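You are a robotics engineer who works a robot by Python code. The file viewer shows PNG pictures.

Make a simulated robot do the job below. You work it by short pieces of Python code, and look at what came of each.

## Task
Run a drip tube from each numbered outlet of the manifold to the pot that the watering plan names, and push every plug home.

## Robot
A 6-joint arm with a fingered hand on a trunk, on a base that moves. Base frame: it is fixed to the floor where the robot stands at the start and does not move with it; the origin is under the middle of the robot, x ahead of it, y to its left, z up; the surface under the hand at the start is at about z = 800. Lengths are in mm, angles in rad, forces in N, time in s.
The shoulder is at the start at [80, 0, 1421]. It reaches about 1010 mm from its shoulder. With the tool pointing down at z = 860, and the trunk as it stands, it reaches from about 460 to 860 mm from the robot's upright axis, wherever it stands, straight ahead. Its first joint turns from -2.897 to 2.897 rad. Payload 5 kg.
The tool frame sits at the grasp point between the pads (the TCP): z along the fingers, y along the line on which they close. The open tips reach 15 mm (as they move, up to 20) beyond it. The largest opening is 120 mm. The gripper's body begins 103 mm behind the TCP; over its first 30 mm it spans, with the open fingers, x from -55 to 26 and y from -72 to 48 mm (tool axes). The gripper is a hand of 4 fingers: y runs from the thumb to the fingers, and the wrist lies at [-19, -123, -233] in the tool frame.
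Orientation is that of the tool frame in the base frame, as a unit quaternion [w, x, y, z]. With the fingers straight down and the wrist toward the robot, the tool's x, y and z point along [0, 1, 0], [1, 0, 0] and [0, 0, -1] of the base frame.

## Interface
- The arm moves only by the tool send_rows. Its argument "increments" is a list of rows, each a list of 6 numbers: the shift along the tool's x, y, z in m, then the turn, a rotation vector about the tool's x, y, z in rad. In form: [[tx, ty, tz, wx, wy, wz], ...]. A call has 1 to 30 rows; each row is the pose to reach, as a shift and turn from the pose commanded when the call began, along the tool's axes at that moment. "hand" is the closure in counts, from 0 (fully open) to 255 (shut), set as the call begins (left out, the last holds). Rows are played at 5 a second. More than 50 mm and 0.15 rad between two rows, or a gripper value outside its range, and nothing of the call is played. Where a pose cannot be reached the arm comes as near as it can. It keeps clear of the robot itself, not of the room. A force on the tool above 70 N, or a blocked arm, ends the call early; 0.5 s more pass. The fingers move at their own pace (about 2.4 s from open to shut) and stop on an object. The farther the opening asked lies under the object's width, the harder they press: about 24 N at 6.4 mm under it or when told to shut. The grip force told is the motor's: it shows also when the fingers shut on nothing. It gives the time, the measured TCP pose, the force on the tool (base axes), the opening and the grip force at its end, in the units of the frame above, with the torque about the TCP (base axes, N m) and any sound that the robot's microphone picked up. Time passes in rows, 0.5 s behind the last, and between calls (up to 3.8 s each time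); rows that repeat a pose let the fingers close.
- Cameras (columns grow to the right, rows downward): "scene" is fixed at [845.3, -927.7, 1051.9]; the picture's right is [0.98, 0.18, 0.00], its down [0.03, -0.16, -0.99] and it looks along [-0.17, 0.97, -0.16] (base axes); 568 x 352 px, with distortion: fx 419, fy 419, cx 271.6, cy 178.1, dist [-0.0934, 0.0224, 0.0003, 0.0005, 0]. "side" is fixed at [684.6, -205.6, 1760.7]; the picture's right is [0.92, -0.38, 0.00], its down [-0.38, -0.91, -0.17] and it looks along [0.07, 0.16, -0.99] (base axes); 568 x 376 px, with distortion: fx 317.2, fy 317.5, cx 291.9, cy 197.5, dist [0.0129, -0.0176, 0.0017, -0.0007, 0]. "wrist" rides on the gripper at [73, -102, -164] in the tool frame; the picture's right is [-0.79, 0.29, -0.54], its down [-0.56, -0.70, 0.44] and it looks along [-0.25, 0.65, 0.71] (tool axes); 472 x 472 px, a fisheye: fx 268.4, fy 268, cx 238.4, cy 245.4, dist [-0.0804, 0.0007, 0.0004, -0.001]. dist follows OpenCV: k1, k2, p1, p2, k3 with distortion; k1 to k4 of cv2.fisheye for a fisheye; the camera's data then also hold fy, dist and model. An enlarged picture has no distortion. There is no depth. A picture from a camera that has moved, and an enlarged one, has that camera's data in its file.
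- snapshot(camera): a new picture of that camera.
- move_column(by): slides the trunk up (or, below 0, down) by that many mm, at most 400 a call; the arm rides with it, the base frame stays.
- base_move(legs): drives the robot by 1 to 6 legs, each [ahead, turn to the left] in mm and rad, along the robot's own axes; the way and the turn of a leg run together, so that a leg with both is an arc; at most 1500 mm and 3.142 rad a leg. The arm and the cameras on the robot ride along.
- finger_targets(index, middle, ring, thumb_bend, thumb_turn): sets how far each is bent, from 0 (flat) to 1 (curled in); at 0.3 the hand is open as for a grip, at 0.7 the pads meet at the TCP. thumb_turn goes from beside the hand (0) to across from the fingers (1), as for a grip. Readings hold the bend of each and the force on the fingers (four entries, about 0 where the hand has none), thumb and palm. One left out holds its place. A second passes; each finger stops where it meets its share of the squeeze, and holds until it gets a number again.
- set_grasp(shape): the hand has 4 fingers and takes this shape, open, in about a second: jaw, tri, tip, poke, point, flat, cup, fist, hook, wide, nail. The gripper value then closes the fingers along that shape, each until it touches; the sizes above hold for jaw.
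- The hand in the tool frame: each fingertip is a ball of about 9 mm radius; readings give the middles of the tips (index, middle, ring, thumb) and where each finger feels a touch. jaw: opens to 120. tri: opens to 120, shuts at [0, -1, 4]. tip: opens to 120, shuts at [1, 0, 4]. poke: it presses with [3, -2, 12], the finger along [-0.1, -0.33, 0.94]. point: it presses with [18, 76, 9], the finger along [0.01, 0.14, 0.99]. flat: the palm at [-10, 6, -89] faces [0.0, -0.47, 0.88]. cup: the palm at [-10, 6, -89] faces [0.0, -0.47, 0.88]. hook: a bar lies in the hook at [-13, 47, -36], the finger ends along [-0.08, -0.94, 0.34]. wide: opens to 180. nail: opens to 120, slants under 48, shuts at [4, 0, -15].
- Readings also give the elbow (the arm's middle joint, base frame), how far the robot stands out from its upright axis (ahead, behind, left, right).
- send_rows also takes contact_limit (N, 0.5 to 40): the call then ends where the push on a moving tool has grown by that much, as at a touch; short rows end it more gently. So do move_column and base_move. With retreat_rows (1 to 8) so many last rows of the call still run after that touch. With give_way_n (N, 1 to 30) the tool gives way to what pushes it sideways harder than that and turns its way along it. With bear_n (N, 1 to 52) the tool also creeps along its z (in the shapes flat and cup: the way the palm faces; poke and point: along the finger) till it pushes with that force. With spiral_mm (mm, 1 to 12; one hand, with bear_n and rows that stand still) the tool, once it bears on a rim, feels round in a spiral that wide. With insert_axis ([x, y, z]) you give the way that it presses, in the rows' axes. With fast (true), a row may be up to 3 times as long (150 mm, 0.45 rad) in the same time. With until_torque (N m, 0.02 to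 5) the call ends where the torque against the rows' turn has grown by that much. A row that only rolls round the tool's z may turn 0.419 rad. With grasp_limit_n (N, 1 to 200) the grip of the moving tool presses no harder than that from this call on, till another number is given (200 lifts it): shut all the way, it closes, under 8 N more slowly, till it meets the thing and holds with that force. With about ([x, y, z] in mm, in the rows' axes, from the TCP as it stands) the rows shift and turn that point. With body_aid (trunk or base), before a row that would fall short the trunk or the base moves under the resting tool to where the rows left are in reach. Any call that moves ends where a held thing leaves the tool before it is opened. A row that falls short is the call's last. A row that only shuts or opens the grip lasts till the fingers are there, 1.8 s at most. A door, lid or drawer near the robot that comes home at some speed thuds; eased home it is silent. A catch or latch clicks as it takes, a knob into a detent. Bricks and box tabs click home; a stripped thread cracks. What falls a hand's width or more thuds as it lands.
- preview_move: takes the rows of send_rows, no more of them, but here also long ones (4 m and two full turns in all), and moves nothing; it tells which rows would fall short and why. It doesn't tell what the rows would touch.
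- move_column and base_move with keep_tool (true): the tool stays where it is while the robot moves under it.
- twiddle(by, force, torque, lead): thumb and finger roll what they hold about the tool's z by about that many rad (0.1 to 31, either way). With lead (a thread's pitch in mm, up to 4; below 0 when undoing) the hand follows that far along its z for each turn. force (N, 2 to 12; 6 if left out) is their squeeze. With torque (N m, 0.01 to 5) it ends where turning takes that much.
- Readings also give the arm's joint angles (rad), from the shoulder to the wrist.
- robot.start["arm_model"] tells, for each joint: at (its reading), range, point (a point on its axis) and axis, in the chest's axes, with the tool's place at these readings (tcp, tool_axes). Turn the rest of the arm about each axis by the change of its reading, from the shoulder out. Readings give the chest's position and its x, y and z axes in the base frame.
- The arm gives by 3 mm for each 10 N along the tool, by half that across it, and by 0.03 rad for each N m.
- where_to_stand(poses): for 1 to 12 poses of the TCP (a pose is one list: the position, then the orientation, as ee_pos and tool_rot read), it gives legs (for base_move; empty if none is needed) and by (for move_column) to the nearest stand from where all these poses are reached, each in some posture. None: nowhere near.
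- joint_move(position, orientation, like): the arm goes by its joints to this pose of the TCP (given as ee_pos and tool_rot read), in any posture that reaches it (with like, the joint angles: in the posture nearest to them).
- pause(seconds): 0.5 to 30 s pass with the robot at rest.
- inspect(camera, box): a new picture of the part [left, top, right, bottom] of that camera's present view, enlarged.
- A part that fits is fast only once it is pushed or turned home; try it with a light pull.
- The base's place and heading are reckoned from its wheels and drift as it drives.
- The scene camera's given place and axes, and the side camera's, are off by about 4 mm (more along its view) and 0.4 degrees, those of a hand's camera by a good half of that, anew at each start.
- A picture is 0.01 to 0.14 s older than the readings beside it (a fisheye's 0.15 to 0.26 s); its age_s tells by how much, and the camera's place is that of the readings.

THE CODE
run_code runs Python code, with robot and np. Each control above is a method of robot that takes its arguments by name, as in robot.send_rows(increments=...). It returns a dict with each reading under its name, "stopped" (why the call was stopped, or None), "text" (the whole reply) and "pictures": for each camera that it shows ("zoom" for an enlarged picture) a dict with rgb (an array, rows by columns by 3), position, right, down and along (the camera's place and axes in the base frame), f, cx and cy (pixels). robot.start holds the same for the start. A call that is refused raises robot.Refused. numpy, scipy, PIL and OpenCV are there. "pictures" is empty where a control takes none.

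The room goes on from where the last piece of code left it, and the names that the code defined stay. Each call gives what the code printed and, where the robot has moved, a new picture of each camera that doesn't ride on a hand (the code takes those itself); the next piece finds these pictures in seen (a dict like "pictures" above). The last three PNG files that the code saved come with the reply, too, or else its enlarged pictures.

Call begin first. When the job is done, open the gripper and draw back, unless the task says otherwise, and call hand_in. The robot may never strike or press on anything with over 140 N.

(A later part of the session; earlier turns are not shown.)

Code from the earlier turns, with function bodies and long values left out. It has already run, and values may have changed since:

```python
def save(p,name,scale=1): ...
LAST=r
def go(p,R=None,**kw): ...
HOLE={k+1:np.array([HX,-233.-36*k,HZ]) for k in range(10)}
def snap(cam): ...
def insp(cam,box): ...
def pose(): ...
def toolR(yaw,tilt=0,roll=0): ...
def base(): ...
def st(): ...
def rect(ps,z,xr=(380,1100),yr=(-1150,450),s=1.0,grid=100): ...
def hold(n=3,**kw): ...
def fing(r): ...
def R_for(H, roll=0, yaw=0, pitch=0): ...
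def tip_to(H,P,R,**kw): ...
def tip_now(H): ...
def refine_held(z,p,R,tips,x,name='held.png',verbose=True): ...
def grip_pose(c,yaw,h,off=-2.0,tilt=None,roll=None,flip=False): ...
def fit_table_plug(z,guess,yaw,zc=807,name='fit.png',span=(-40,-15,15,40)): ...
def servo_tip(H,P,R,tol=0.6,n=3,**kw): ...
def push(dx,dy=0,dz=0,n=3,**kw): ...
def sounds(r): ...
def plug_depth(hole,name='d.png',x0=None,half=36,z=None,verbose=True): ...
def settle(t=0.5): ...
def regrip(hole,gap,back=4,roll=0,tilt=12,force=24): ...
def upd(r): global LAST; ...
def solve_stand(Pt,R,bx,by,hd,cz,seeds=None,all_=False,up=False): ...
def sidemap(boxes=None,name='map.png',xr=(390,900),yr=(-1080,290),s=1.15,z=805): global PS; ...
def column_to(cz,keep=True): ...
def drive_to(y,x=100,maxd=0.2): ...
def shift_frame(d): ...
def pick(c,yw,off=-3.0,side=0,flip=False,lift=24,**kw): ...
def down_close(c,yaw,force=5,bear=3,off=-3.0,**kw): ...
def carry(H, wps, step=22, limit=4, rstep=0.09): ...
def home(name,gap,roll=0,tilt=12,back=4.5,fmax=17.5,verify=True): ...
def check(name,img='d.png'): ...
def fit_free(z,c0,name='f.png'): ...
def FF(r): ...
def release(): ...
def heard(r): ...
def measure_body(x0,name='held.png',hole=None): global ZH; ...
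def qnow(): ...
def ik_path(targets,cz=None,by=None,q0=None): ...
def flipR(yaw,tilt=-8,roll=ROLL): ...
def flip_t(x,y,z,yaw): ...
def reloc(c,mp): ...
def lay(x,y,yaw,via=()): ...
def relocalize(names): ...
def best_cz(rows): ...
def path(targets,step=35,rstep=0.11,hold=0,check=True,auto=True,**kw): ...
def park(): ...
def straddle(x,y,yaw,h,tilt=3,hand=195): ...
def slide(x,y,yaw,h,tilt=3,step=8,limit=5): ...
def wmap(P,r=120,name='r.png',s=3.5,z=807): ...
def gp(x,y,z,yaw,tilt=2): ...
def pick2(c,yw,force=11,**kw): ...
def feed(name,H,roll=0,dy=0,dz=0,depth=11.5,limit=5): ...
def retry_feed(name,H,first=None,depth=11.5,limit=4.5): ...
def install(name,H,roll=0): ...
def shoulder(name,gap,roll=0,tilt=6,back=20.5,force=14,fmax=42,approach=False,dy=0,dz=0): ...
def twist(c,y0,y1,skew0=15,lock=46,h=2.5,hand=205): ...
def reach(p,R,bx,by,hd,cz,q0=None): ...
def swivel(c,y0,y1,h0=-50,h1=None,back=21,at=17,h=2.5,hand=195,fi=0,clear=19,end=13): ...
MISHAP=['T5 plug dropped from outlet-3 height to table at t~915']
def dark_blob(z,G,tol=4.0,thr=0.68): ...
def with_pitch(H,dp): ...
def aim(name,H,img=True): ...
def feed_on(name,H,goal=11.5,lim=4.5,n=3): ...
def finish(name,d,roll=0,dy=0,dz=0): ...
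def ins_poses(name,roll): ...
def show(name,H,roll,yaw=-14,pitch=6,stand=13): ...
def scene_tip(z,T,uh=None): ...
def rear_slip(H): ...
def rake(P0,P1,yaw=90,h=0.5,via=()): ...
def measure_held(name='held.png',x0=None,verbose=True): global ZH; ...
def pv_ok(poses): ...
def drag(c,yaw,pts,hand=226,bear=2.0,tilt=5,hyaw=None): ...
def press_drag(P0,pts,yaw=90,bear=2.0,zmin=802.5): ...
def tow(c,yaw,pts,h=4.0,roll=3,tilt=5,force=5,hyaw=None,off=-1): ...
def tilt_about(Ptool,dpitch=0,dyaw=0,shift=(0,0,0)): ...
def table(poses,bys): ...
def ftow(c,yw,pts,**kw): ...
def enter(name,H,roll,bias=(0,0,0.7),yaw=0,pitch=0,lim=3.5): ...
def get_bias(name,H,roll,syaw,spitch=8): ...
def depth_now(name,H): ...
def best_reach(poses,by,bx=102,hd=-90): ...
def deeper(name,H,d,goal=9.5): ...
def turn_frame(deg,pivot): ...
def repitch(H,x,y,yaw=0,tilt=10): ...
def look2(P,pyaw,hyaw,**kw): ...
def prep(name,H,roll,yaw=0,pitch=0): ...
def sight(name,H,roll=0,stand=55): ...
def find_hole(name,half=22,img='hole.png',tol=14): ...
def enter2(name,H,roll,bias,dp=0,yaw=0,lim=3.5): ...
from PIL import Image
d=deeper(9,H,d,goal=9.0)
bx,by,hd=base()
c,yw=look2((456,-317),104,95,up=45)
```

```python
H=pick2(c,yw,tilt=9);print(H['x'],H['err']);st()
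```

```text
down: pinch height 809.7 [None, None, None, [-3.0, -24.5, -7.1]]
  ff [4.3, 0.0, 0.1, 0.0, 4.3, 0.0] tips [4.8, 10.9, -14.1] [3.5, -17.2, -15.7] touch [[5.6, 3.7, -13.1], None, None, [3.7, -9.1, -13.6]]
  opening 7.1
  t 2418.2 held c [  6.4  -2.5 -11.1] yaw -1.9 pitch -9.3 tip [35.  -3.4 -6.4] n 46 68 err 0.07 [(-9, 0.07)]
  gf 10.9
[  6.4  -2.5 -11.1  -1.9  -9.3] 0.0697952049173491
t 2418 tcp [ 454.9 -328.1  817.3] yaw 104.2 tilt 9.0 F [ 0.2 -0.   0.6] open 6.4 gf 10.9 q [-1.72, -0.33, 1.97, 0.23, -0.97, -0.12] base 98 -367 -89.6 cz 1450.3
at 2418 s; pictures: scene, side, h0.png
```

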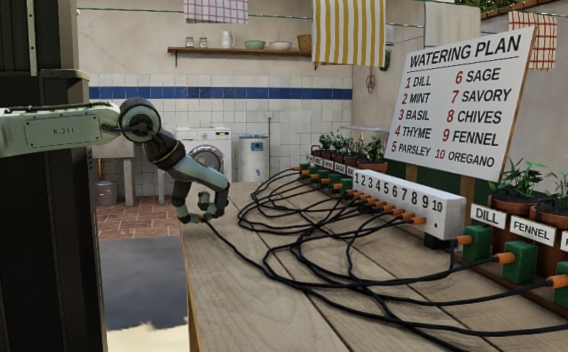

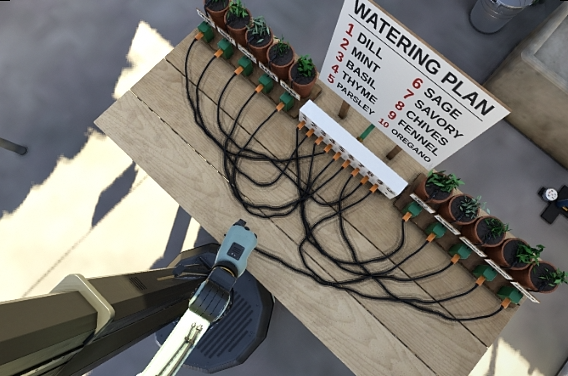

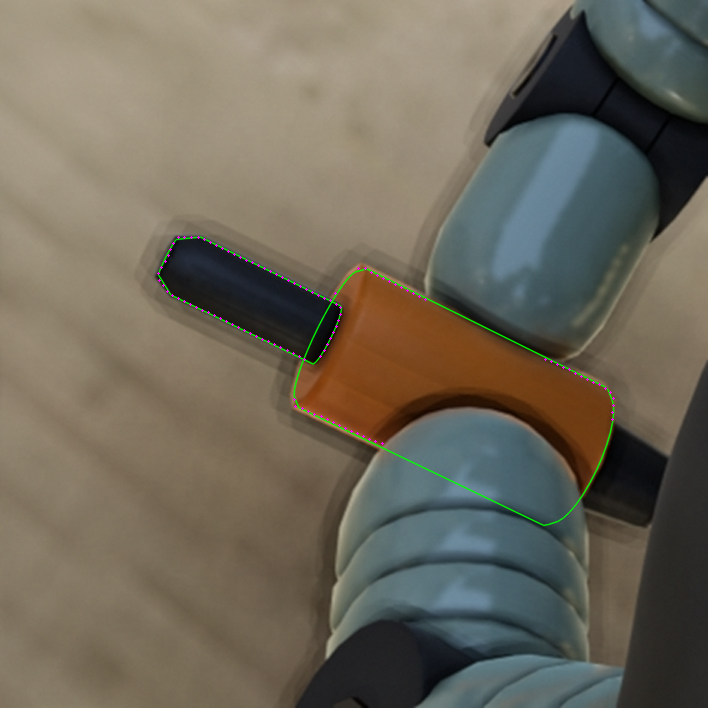

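```python
bx,by,hd=base()
W=[(470,-335,870,100),(560,-380,910,65),(650,-460,925,32),(720,-540,900,8),(760,-558,870,0)]
for cz in (1450,1380,1320,1270):
    print(cz,[round(reach(np.array(w[:3],float)-R_for(H,0,w[3])@H['c'],R_for(H,0,w[3]),bx,by,hd,cz)[0],2) for w in W])
```

```text
1450 [0.49, 0.54, 0.49, 0.48, 0.57]
1380 [0.31, 0.39, 0.32, 0.32, 0.4]
1320 [0.18, 0.28, 0.17, 0.2, 0.28]
1270 [0.09, 0.12, 0.06, 0.11, 0.18]
at 2418 s; pictures: none, as the robot has not moved
```

```python
carry(H,W[:3],step=18);st();H=measure_held('h0.png',x0=H['x'])
```

```text
t 2430 tcp [ 649.8 -463.   910.8] yaw 30.3 tilt 9.1 F [ 0.7  0.4 -0.6] open 6.0 gf 11.1 q [-1.72, 0.19, 1.74, -0.53, -1.52, 1.16] base 98 -367 -89.6 cz 1450.5
  t 2429.6 held c [  8.   -2.7 -11.5] yaw -1.4 pitch -4.7 tip [36.9 -3.4 -9.1] n 47 71 err 0.05 [(-5, 0.05)]
at 2430 s; pictures: scene, side, h0.png
```

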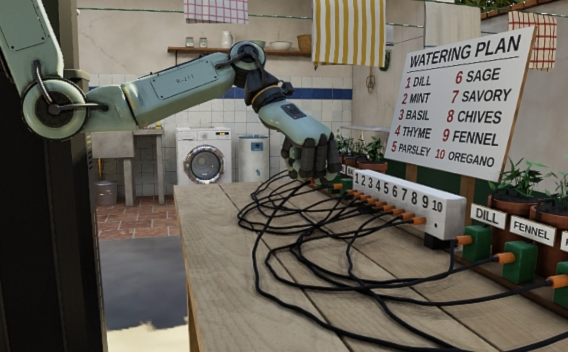

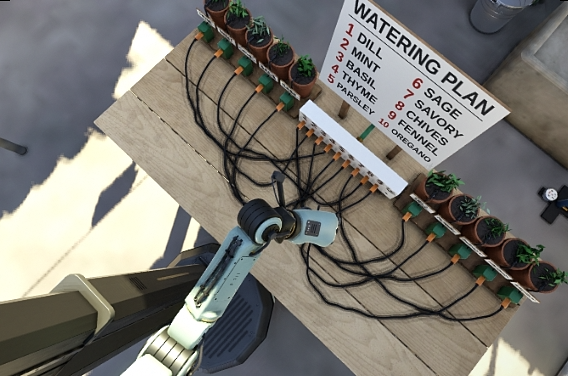

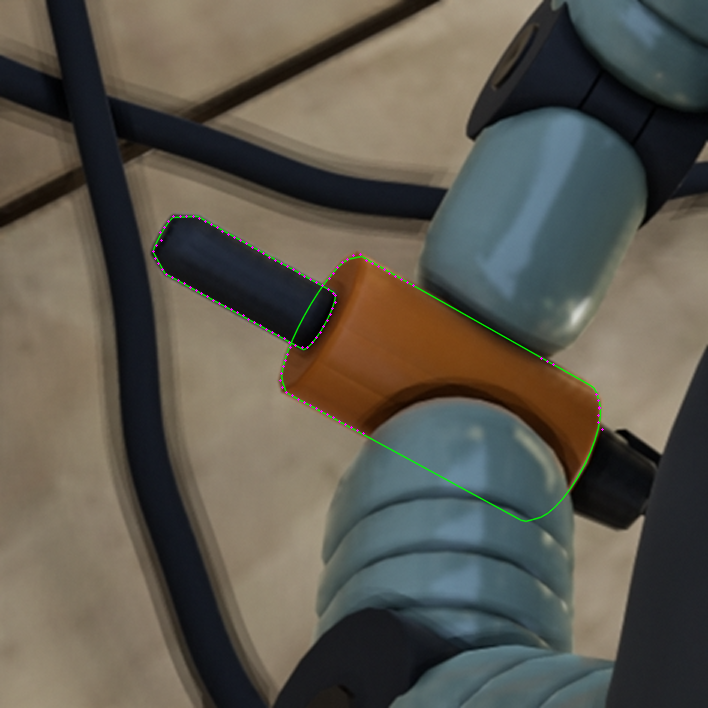

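```python
carry(H,[(720,-535,895,10),(760,-558,868,0)],step=18);st();H=measure_held('h0.png',x0=H['x'])
bx,by,hd=base()
for roll in (16,22):
  R=R_for(H,roll,0,-3);ps=[(HOLE[10]+[18,0,0]-R@H['tip'],R)]+ins_poses(10,roll)[1:]
  print(roll,{cz:round(min(reach(p,R_,bx,by,hd,cz)[0] for p,R_ in ps),2) for cz in range(1180,1391,30)})
```

```text
t 2436 tcp [ 751.5 -561.7  857. ] yaw -1.1 tilt 4.7 F [-1.6 -0.7  0.1] open 5.9 gf 10.6 q [-1.59, 0.67, 0.81, -0.66, -1.46, 1.71] base 98 -367 -89.6 cz 1450.4
  t 2436.2 held c [  7.9  -2.8 -11.2] yaw -2.3 pitch -4.3 tip [36.8 -4.  -9. ] n 55 71 err 0.05 [(-4, 0.05)]
16 {1180: 0.11, 1210: 0.17, 1240: 0.23, 1270: np.float64(0.26), 1300: np.float64(0.11), 1330: -1, 1360: -1, 1390: -1}
22 {1180: 0.1, 1210: 0.16, 1240: 0.22, 1270: np.float64(0.23), 1300: np.float64(0.07), 1330: -1, 1360: -1, 1390: -1}
at 2436 s; pictures: scene, side, h0.png
```

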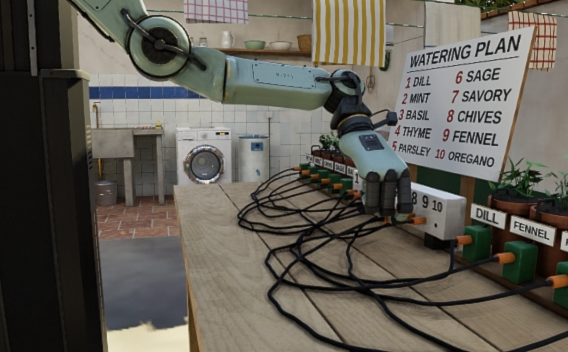

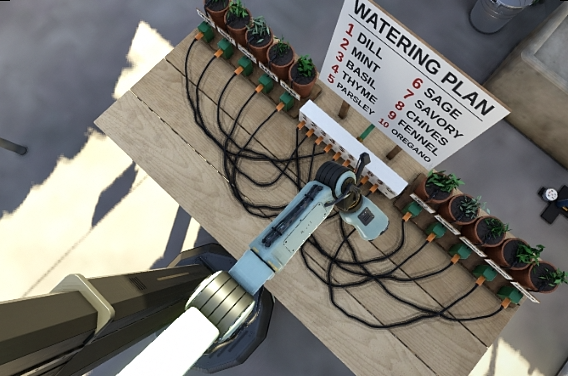

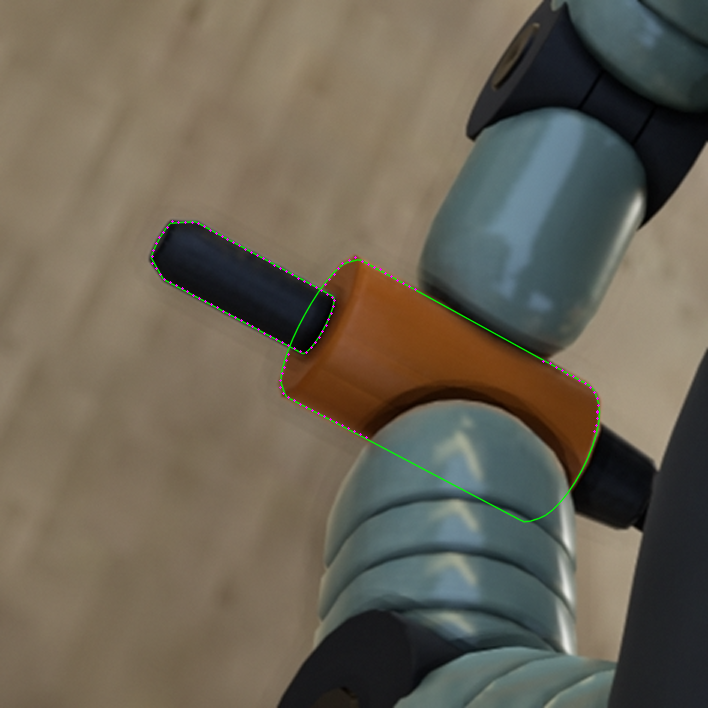

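```python
column_to(1255);H=sight(10,H,roll=10);st()
```

```text
hole 10 [-0.6  0.8  0. ] size 7.5 x 2.8
  hole 10 [0.7 0.1 0. ] size 7.5 x 2.7
  hole 10 [-0.6  0.7  0. ] size 7.5 x 2.6
  t 2443.6 held c [  7.6  -2.5 -10.7] yaw -1.9 pitch -6.5 tip [36.4 -3.5 -7.4] n 54 71 err 0.06 [(-6, 0.06)]
t 2444 tcp [ 765.3 -558.4  831.9] yaw -2.6 tilt 17.1 F [0.2 0.6 0.4] open 5.9 gf 10.9 q [-1.53, 0.61, 1.45, -0.48, -1.77, 1.54] base 98 -367 -89.6 cz 1254.9
at 2444 s; pictures: scene, side, hole.png, h0.png
```

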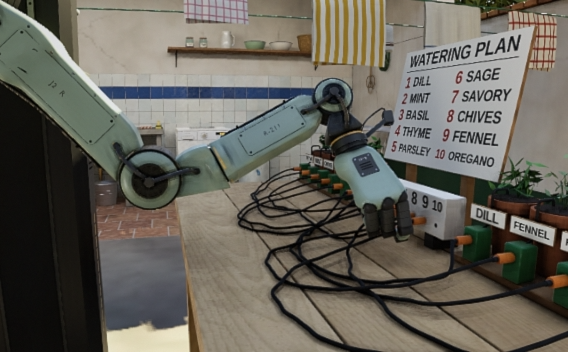

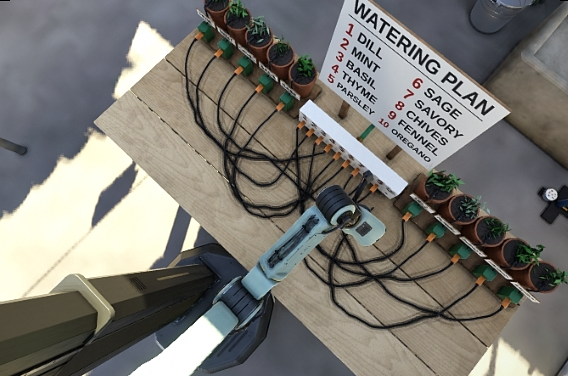

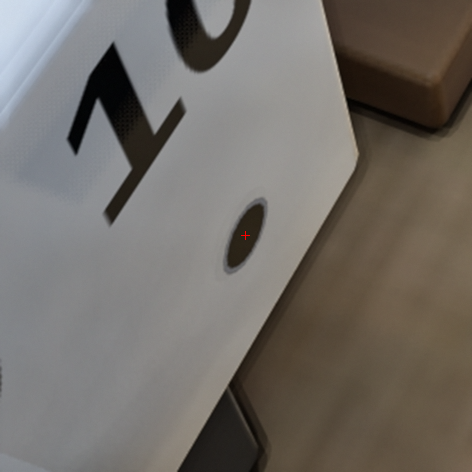

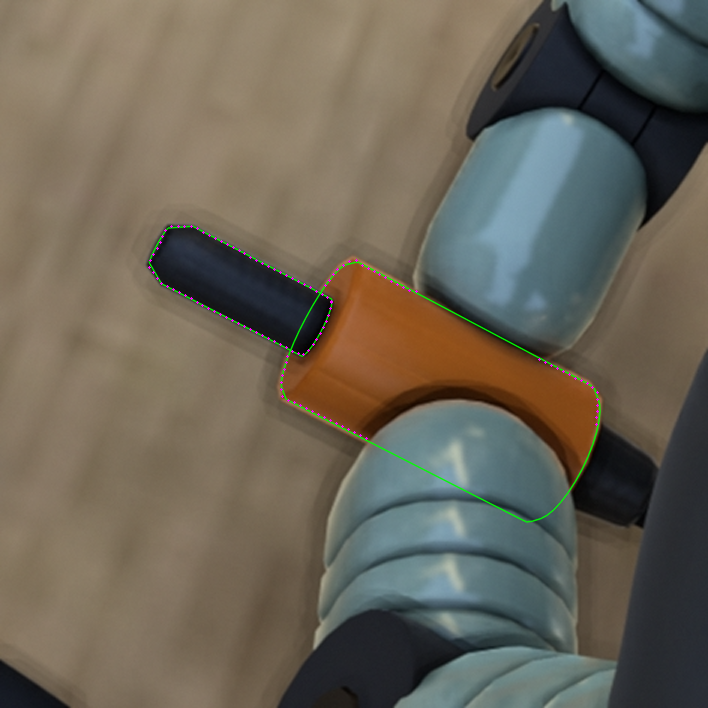

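```python
H,b=get_bias(10,H,14,-26,8);print(H['x'],b);st()
```

```text
aim: model [-19.5   5.3   1.4] seen [-19.4   5.5   2.2] found [False, True, True]
  bias z 1.2
[  6.5  -3.1 -10.4 -10.3  -6.6] [0.  0.3 1.2]
t 2450 tcp [ 796.7 -542.9  833.5] yaw -25.2 tilt 14.1 F [0.8 0.  0.7] open 4.6 gf 11.0 q [-1.57, 0.82, 1.08, -0.48, -1.85, 1.98] base 98 -367 -89.6 cz 1254.9
at 2450 s; pictures: scene, side, h0.png, aim.png
```

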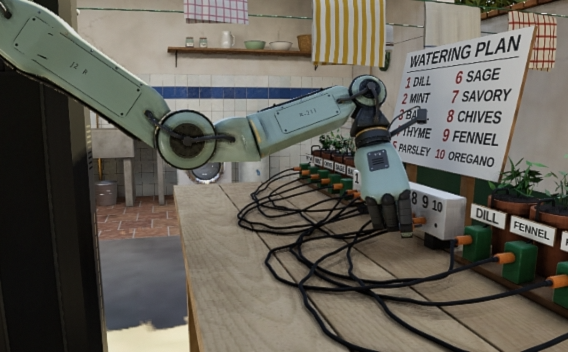

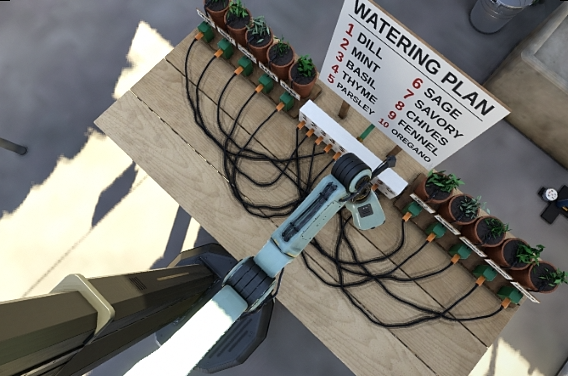

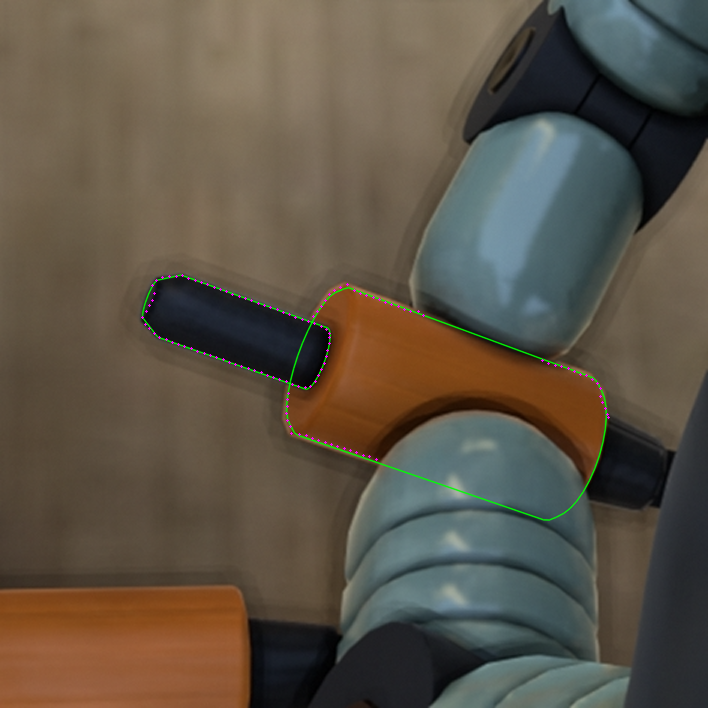

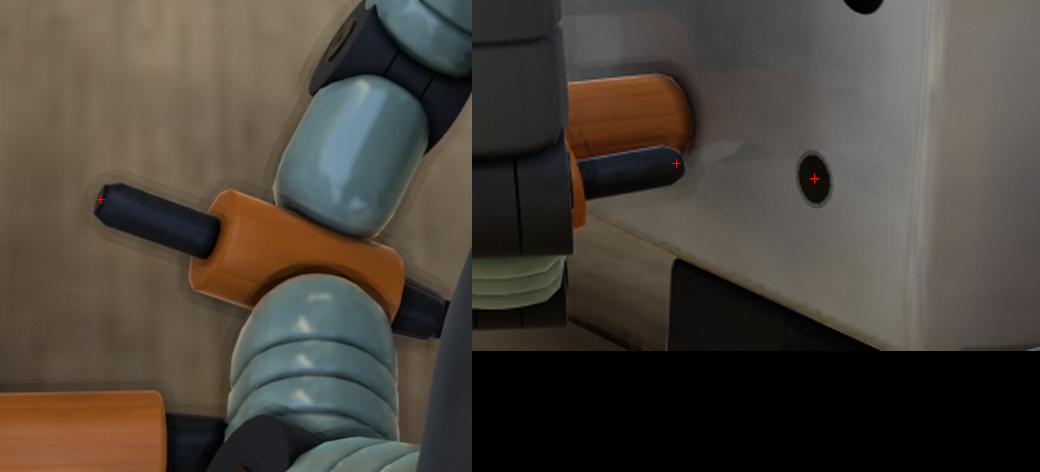

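```python
push(0,-4,1,n=2)
R=R_for(H,22,-1,1);r=tip_to(H,HOLE[10]-[22,0,0]-b,R,step=6,rstep=0.06,contact_limit=4);print(r['stopped']);settle(0.5)
H2=measure_held('h0.png',x0=H['x']);print(tip_now(H2)-HOLE[10]);st();fing(LAST)
```

```text
None
  t 2453.6 held c [ 6.7 -3.1 -9.9] yaw -8.4 pitch -5.9 tip [35.2 -7.3 -6.9] n 54 71 err 0.08 [(-6, 0.08)]
[-22.1  -1.8  -0.7]
t 2454 tcp [ 797.2 -555.9  838.3] yaw -11.8 tilt 3.4 F [-0.5  0.8 -0.2] open 4.5 gf 10.4 q [-1.46, 0.89, 1.0, -0.28, -1.85, 1.62] base 98 -367 -89.6 cz 1254.9
  ff [10.3, 0.0, 0.0, 0.1, 9.4, 0.1] tips [6.0, 9.9, -14.0] [1.9, -16.0, -15.7] touch [[5.3, 5.0, -11.7], None, None, [2.8, -8.7, -12.4]]
at 2454 s; pictures: scene, side, h0.png
```

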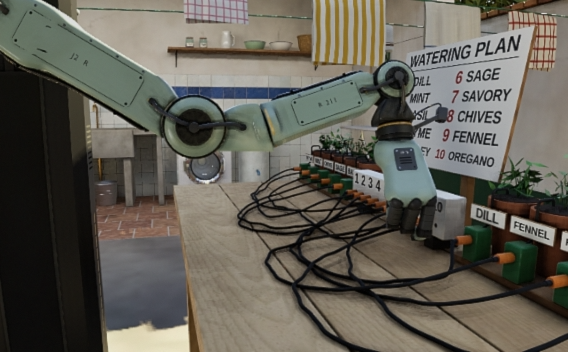

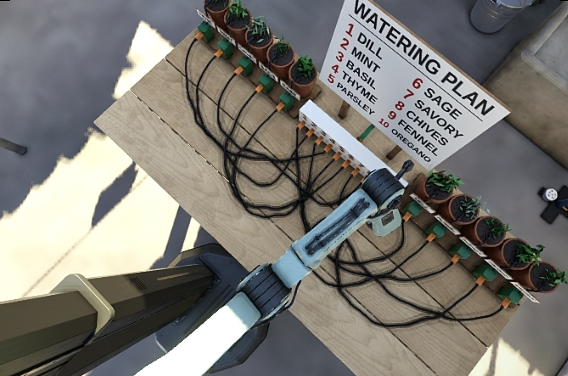

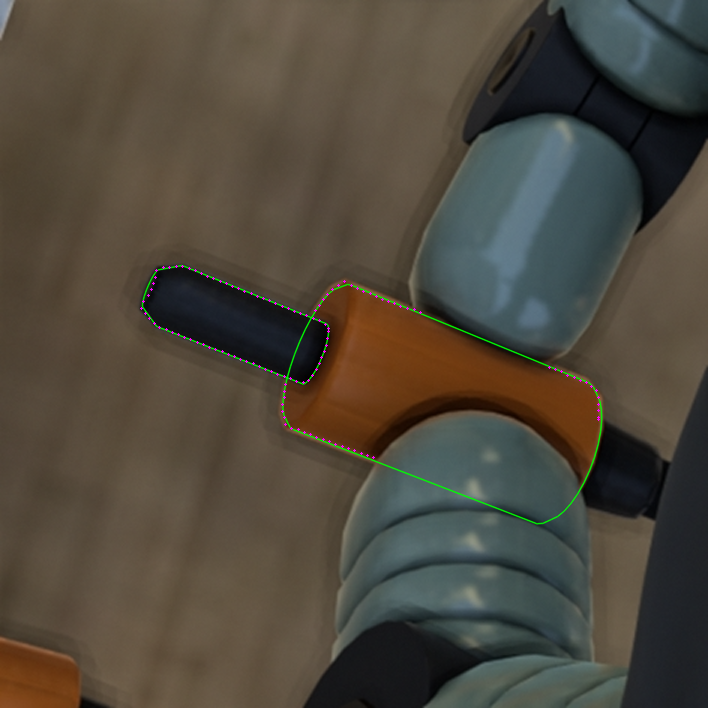

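```python
H,d=enter(10,H2,22,bias=(0,0.3,1.1),pitch=2,yaw=0);st();fing(LAST)
```

```text
t 2454.7 held c [ 6.7 -3.1 -9.8] yaw -8.3 pitch -6.0 tip [35.2 -7.2 -6.8] n 54 71 err 0.08 [(-6, 0.08)]
  before: tip [-9.9  0.1  0.1]
  stopped
  depth by pose [ 3.2  1.3 -1.5] slip 0.1 F [-1.1 -0.   0.3] gf 10.9
t 2462 tcp [ 822.5 -554.3  837.2] yaw -9.3 tilt 4.0 F [-2.  -0.7 -0.5] open 4.2 gf 10.9 q [-1.47, 0.97, 0.82, -0.27, -1.74, 1.62] base 98 -367 -89.6 cz 1254.9
  ff [10.6, 0.0, 0.0, 0.0, 9.6, 0.1] tips [6.0, 9.9, -14.0] [1.9, -16.0, -15.7] touch [[5.1, 4.1, -12.5], None, None, [3.4, -9.1, -12.9]]
at 2462 s; pictures: scene, side, h0.png
```

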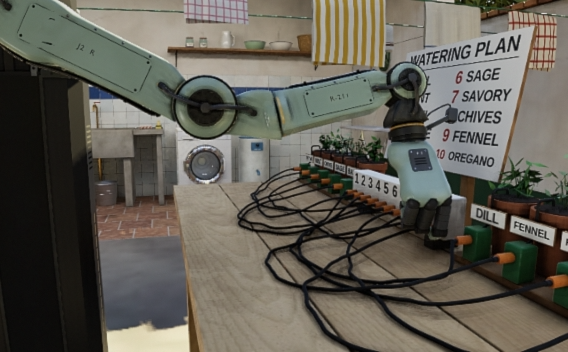

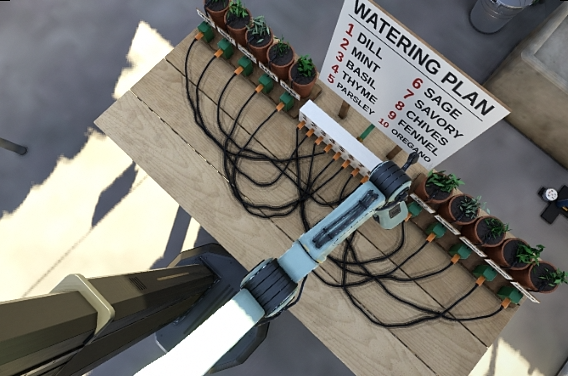

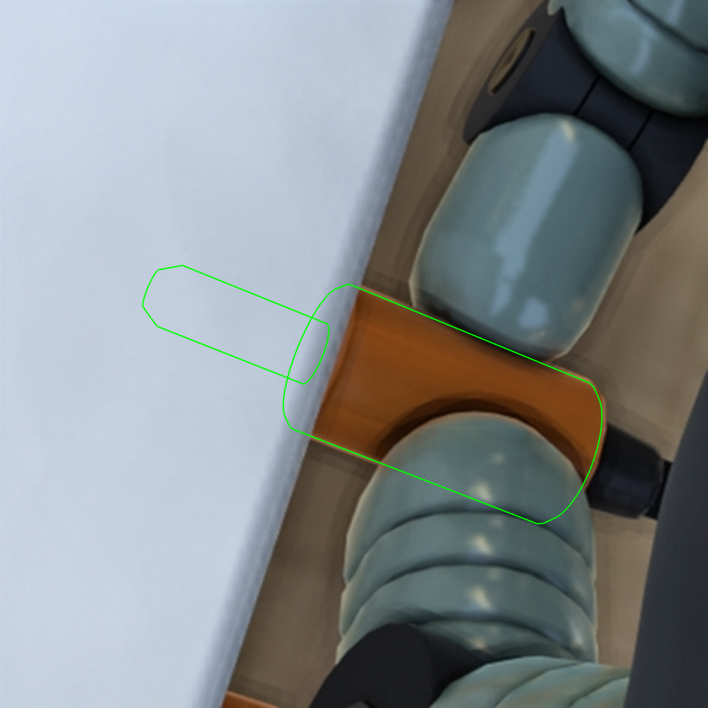

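```python
for i in range(3):
    r=push(1.2,-0.1,0.0,n=1);print(i,FF(r),r['grip_force'],r['opening'],r['touch'])
settle(0.5);d=depth_now(10,H)
```

```text
0 [-2.9 -0.2  0. ] 10.9 4.2 [[3.9, 3.8, -12.2], None, None, [3.1, -8.7, -12.3]]
1 [-5.  -0.5  0.1] 11.1 4.2 [[3.6, 3.6, -12.0], None, None, [2.9, -8.7, -12.9]]
2 [-3.9 -0.2  0.6] 10.9 4.2 [[4.3, 4.2, -12.3], None, None, [3.2, -8.9, -12.9]]
  depth by pose [ 7.8 -0.6 -2. ] slip 0.7 F [-3.2 -0.   1.2] gf 10.7
at 2465 s; pictures: scene, side, h0.png
```

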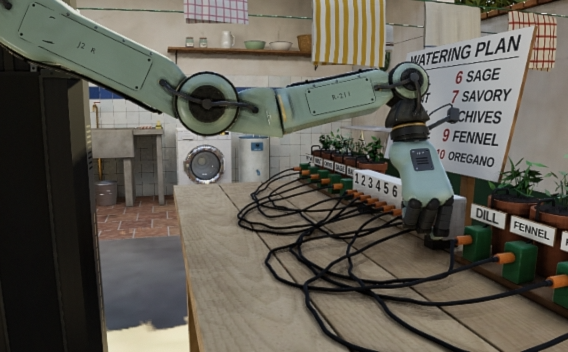

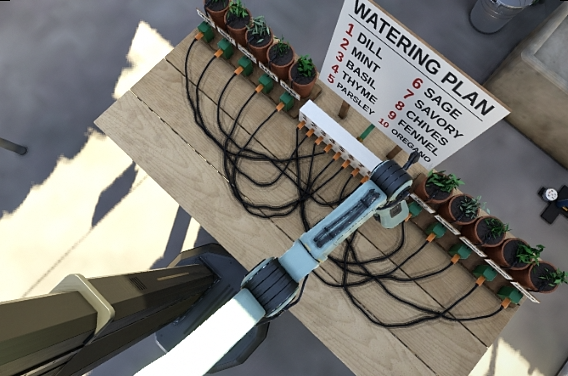

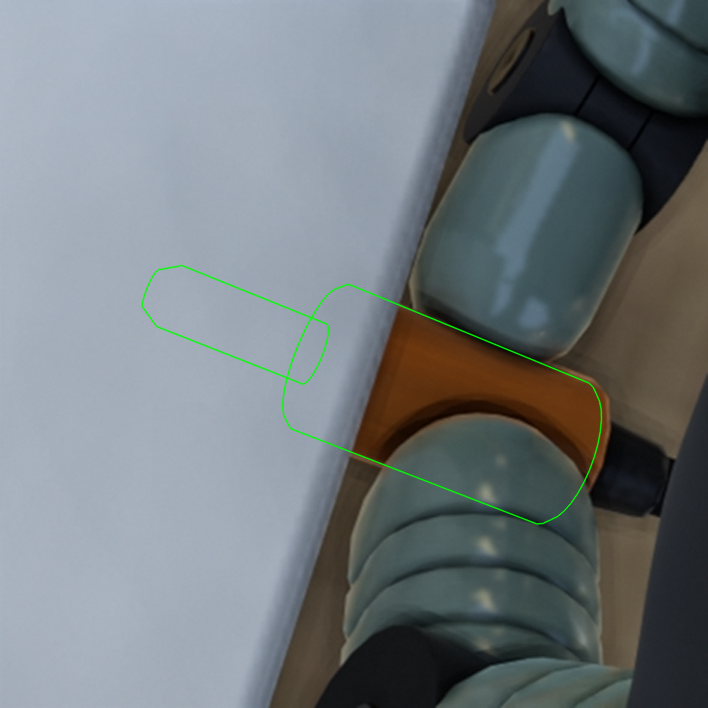

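```python
d=deeper(10,H,d-0.7,goal=9.0);print(d);st()
```

```text
depth by pose [10.  -1.3 -1.2] slip 1.4 F [-7.3 -0.6  0.1] gf 11.3
8.627023650141945
t 2468 tcp [ 829.4 -556.8  837.6] yaw -9.3 tilt 3.9 F [-6.9 -0.5 -0.4] open 4.6 gf 11.3 q [-1.47, 1.01, 0.75, -0.27, -1.71, 1.62] base 98 -367 -89.6 cz 1255.2
at 2468 s; pictures: scene, side, h0.png
```

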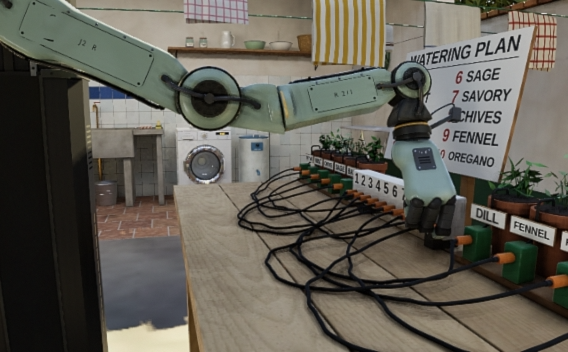

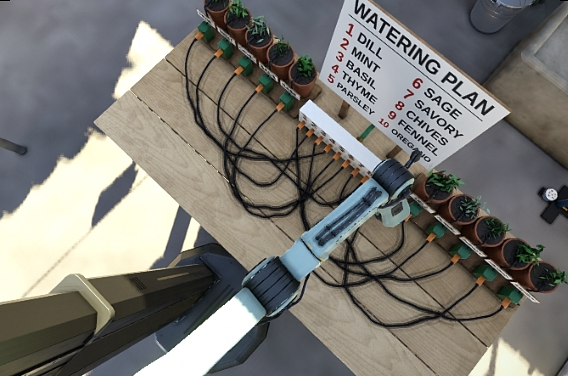

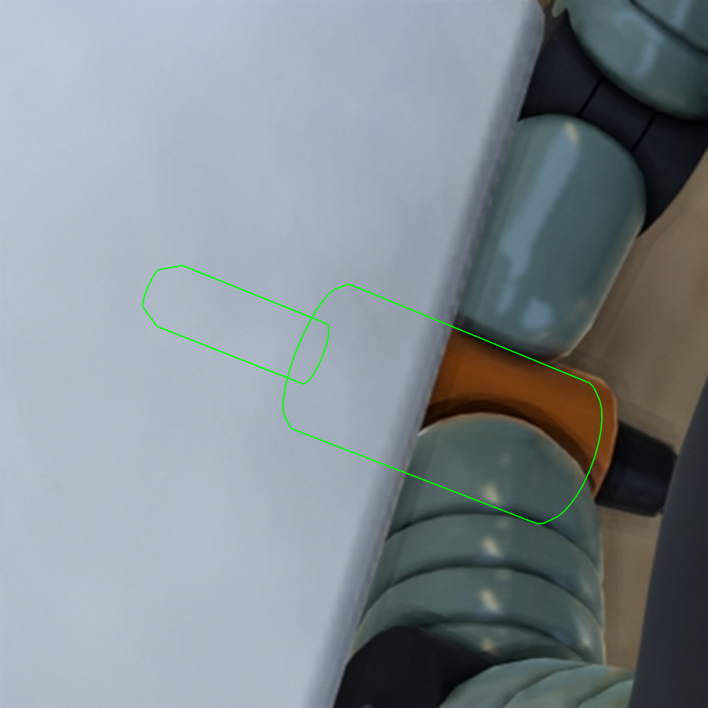

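```python
ok=finish(10,d,24,dy=0,dz=-0.7)
```

```text
regrip open 1.8 at [ 1.9 -0.1 -0.3] F [-1.1 -0.3  0.2]
  >> heard: snap
   ff [11.6, 0.0, 0.1, 0.1, 9.6, 0.1] [4.6, 8.4, -13.7] [0.7, -11.4, -17.5] [[6.9, 2.7, -14.8], None, None, [2.7, -4.6, -15.6]] F [-10.2  -0.5   0.1]
  push 0.8:6 2.1:9 2.9:11 5.4:9 7.3:10* 7.7:13 lat [ 0.2 -0.1] snap True
gap -0.1 [ 0.4 -0.5  1.1  0. ]
DONE ['1', 'MINT', 'THYME', 2, 'CHIVES', 'BASIL', 3, 4, 'DILL', 5, 'PARSLEY', 'SAGE', 6, 7, 8, 'SAVORY', 'FENNEL', 'OREGANO', 9, 10]
at 2488 s; pictures: scene, side, d.png
```

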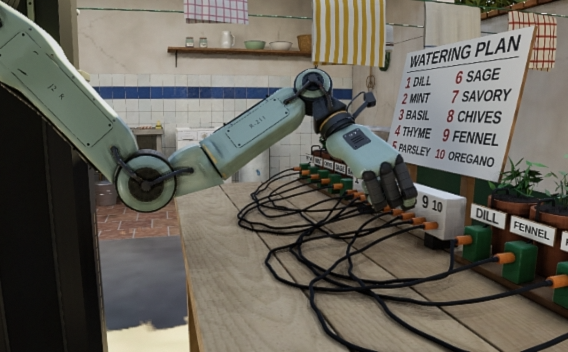

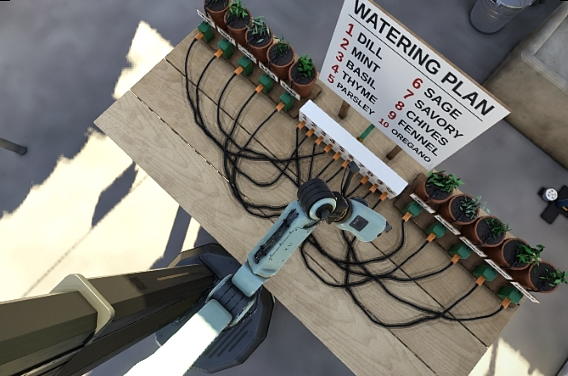

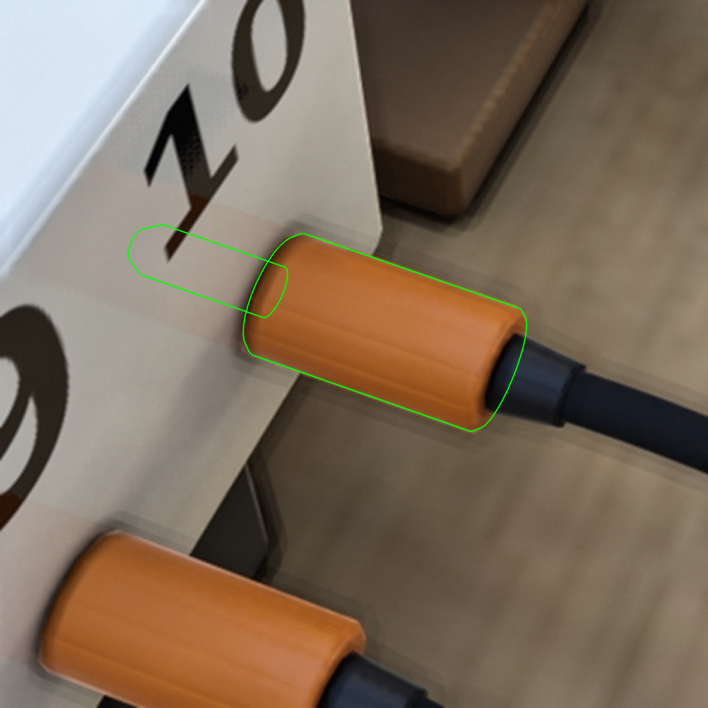

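```python
park();sidemap(xr=(390,1000));st()
z=robot.inspect(camera='side',box=[185,0,335,130])['pictures']['zoom'];z2=robot.inspect(camera='side',box=[390,165,568,320])['pictures']['zoom']
h=min(z['rgb'].shape[0],z2['rgb'].shape[0])
a=np.hstack([z['rgb'][:h],z2['rgb'][:h]]);Image.fromarray(a).resize((int(a.shape[1]*1.6),int(a.shape[0]*1.6)),Image.LANCZOS).save('labels.png')
```

```text
[]
t 2494 tcp [ 369.7 -925.4  899.8] yaw -0.4 tilt 15.2 F [-0.2 -0.4  0.1] open 23.3 gf 0.0 q [-0.5, 0.19, 2.08, -0.11, -1.59, 0.56] base 98 -367 -89.6 cz 1319.7
at 2494 s; pictures: scene, side, map.png, labels.png
```

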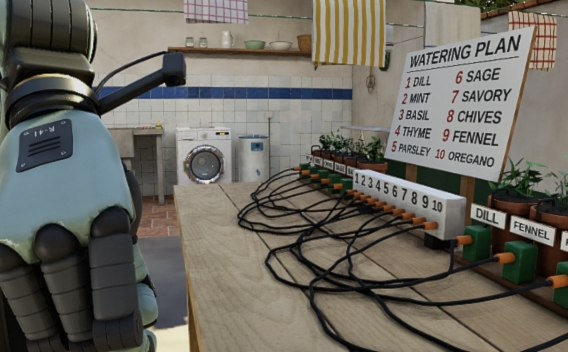

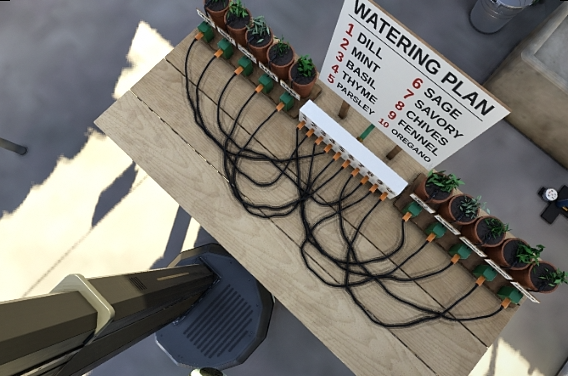

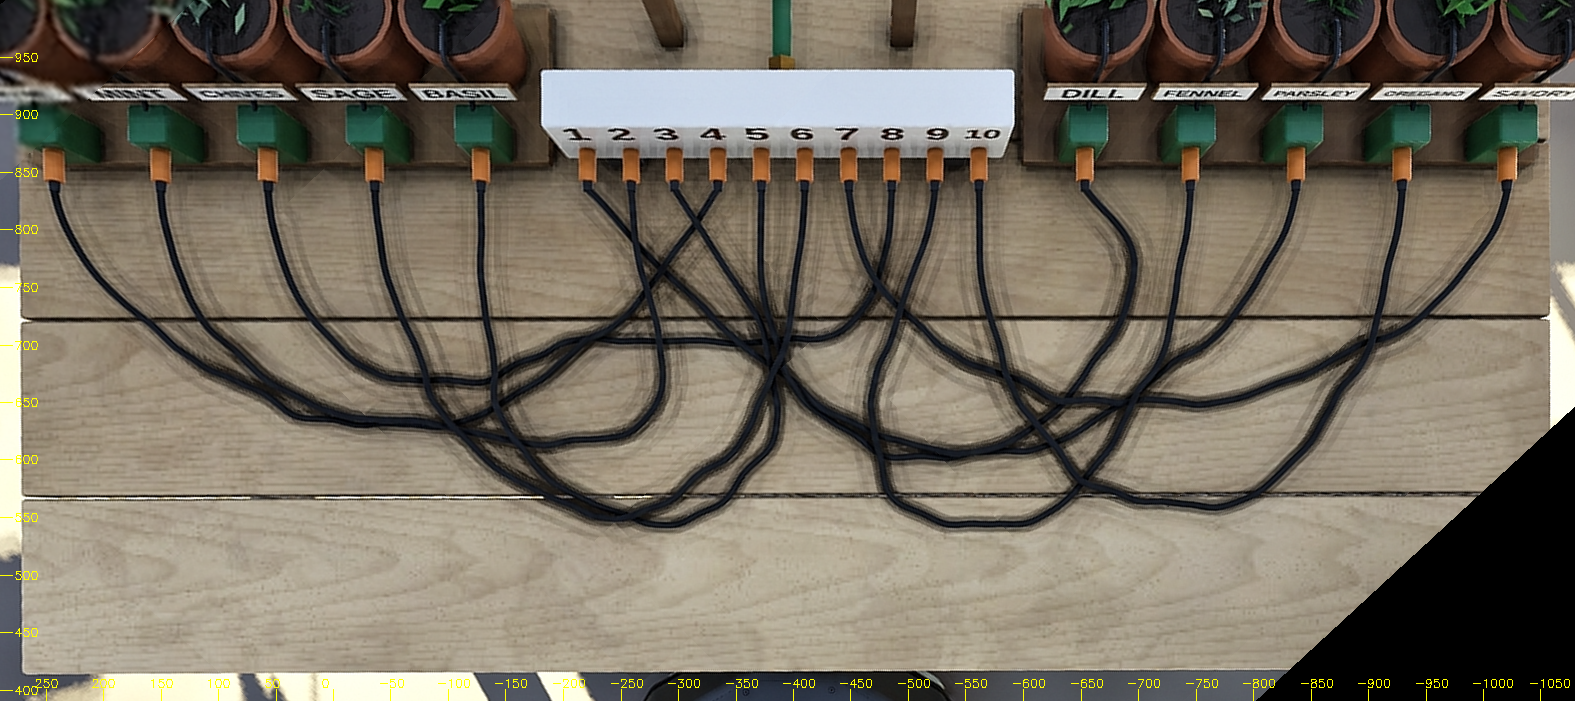

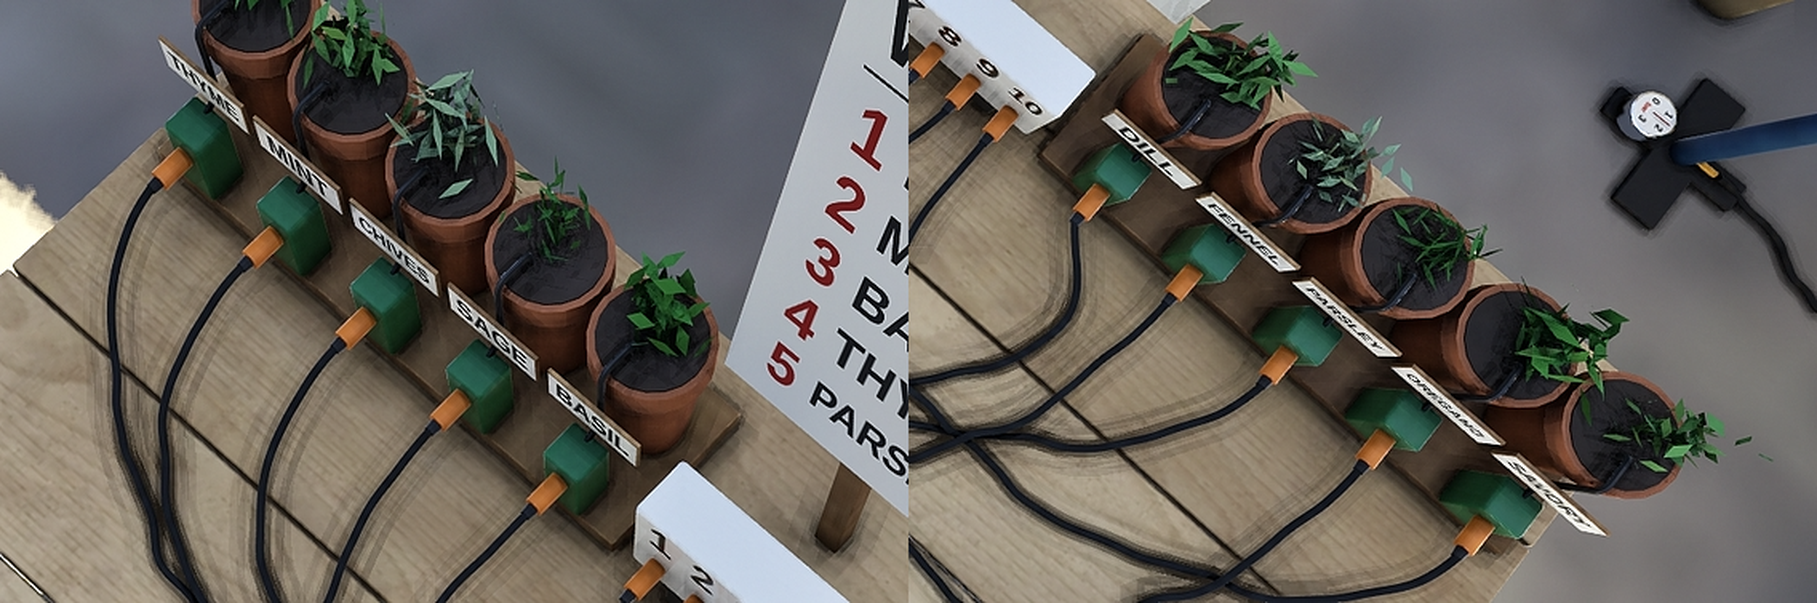

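```python
z1=robot.inspect(camera='side',box=[290,110,400,205])['pictures']['zoom']
z2=robot.inspect(camera='scene',box=[340,170,450,245])['pictures']['zoom']
h=520
f=lambda z:np.array(Image.fromarray(z['rgb']).resize((int(z['rgb'].shape[1]*h*1.3/z['rgb'].shape[0]),int(h*1.3)),Image.LANCZOS))
Image.fromarray(np.hstack([f(z1),f(z2)])).save('row.png')
ps=[snap('side')]+[insp('side',b) for b in ([200,120,295,200],[215,160,310,230],[270,130,365,200],[270,170,365,240],[290,210,385,290],[340,190,435,270],[340,240,435,320])]
save(rect(ps,805,(510,860),(-800,60),2.0,0),'cross.png')
```

```text
at 2494 s; pictures: cross.png
```

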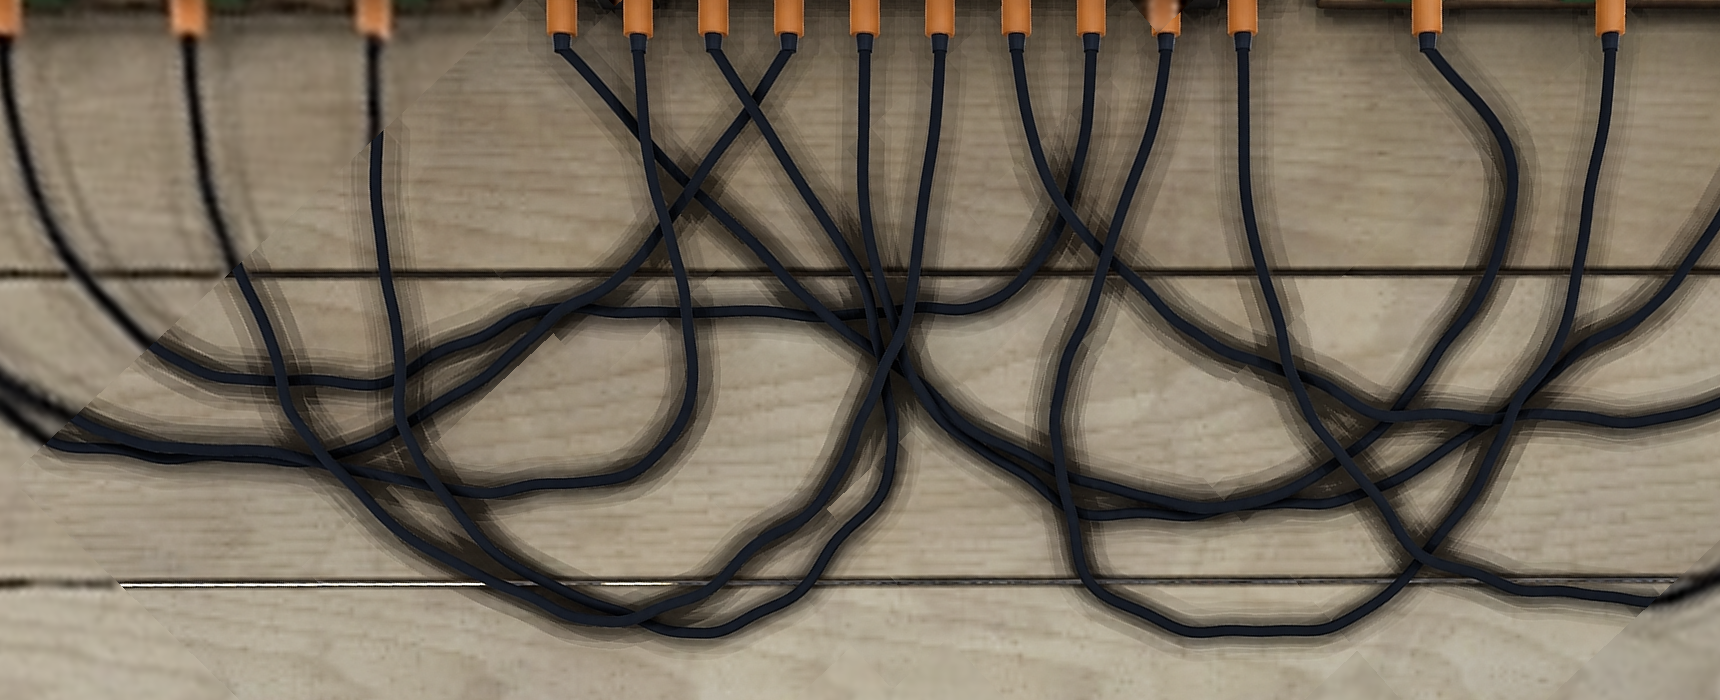

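```python
p,R=pose();go(p+[-30,20,60],R,step=20,contact_limit=5);hold(12,hand=0);robot.pause(seconds=3);hold(1);st()
z1=robot.inspect(camera='side',box=[290,110,400,205])['pictures']['zoom']
z2=robot.inspect(camera='scene',box=[340,170,450,245])['pictures']['zoom']
Image.fromarray(np.hstack([f(z1),f(z2)])).save('row2.png');print(MISHAP)
```

```text
t 2505 tcp [ 338.5 -905.8  959.7] yaw -0.4 tilt 15.2 F [-0.8  0.5  0.1] open 117.9 gf 0.1 q [-0.46, 0.23, 2.26, -0.08, -1.8, 0.51] base 98 -367 -89.6 cz 1319.7
['T5 plug dropped from outlet-3 height to table at t~915', 'T7 dragged 8 cm by thumb, its plug half over left edge; drawn back']
at 2505 s; pictures: scene, side
```

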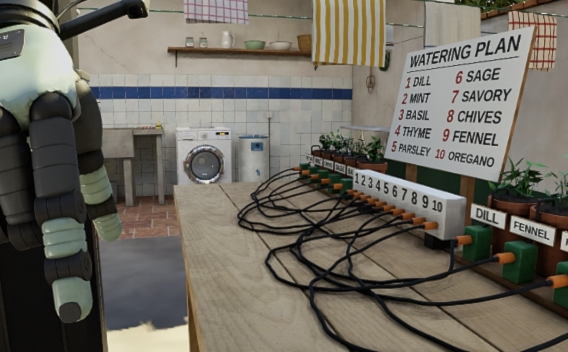

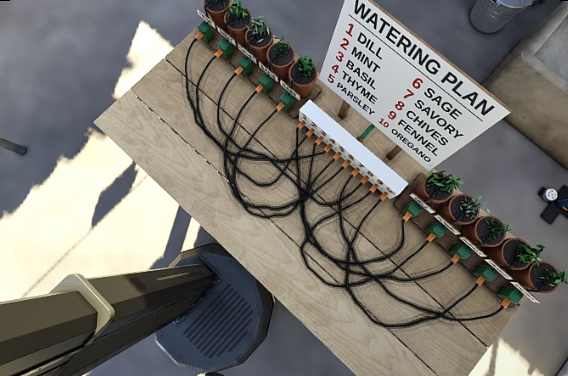

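```python
z1=robot.inspect(camera='side',box=[290,110,400,205])['pictures']['zoom']
z2=robot.inspect(camera='scene',box=[340,170,450,245])['pictures']['zoom']
save(z1,'r1.png',1.5);save(z2,'r2.png',1.5)
```

```text
at 2505 s; pictures: r1.png, r2.png
```

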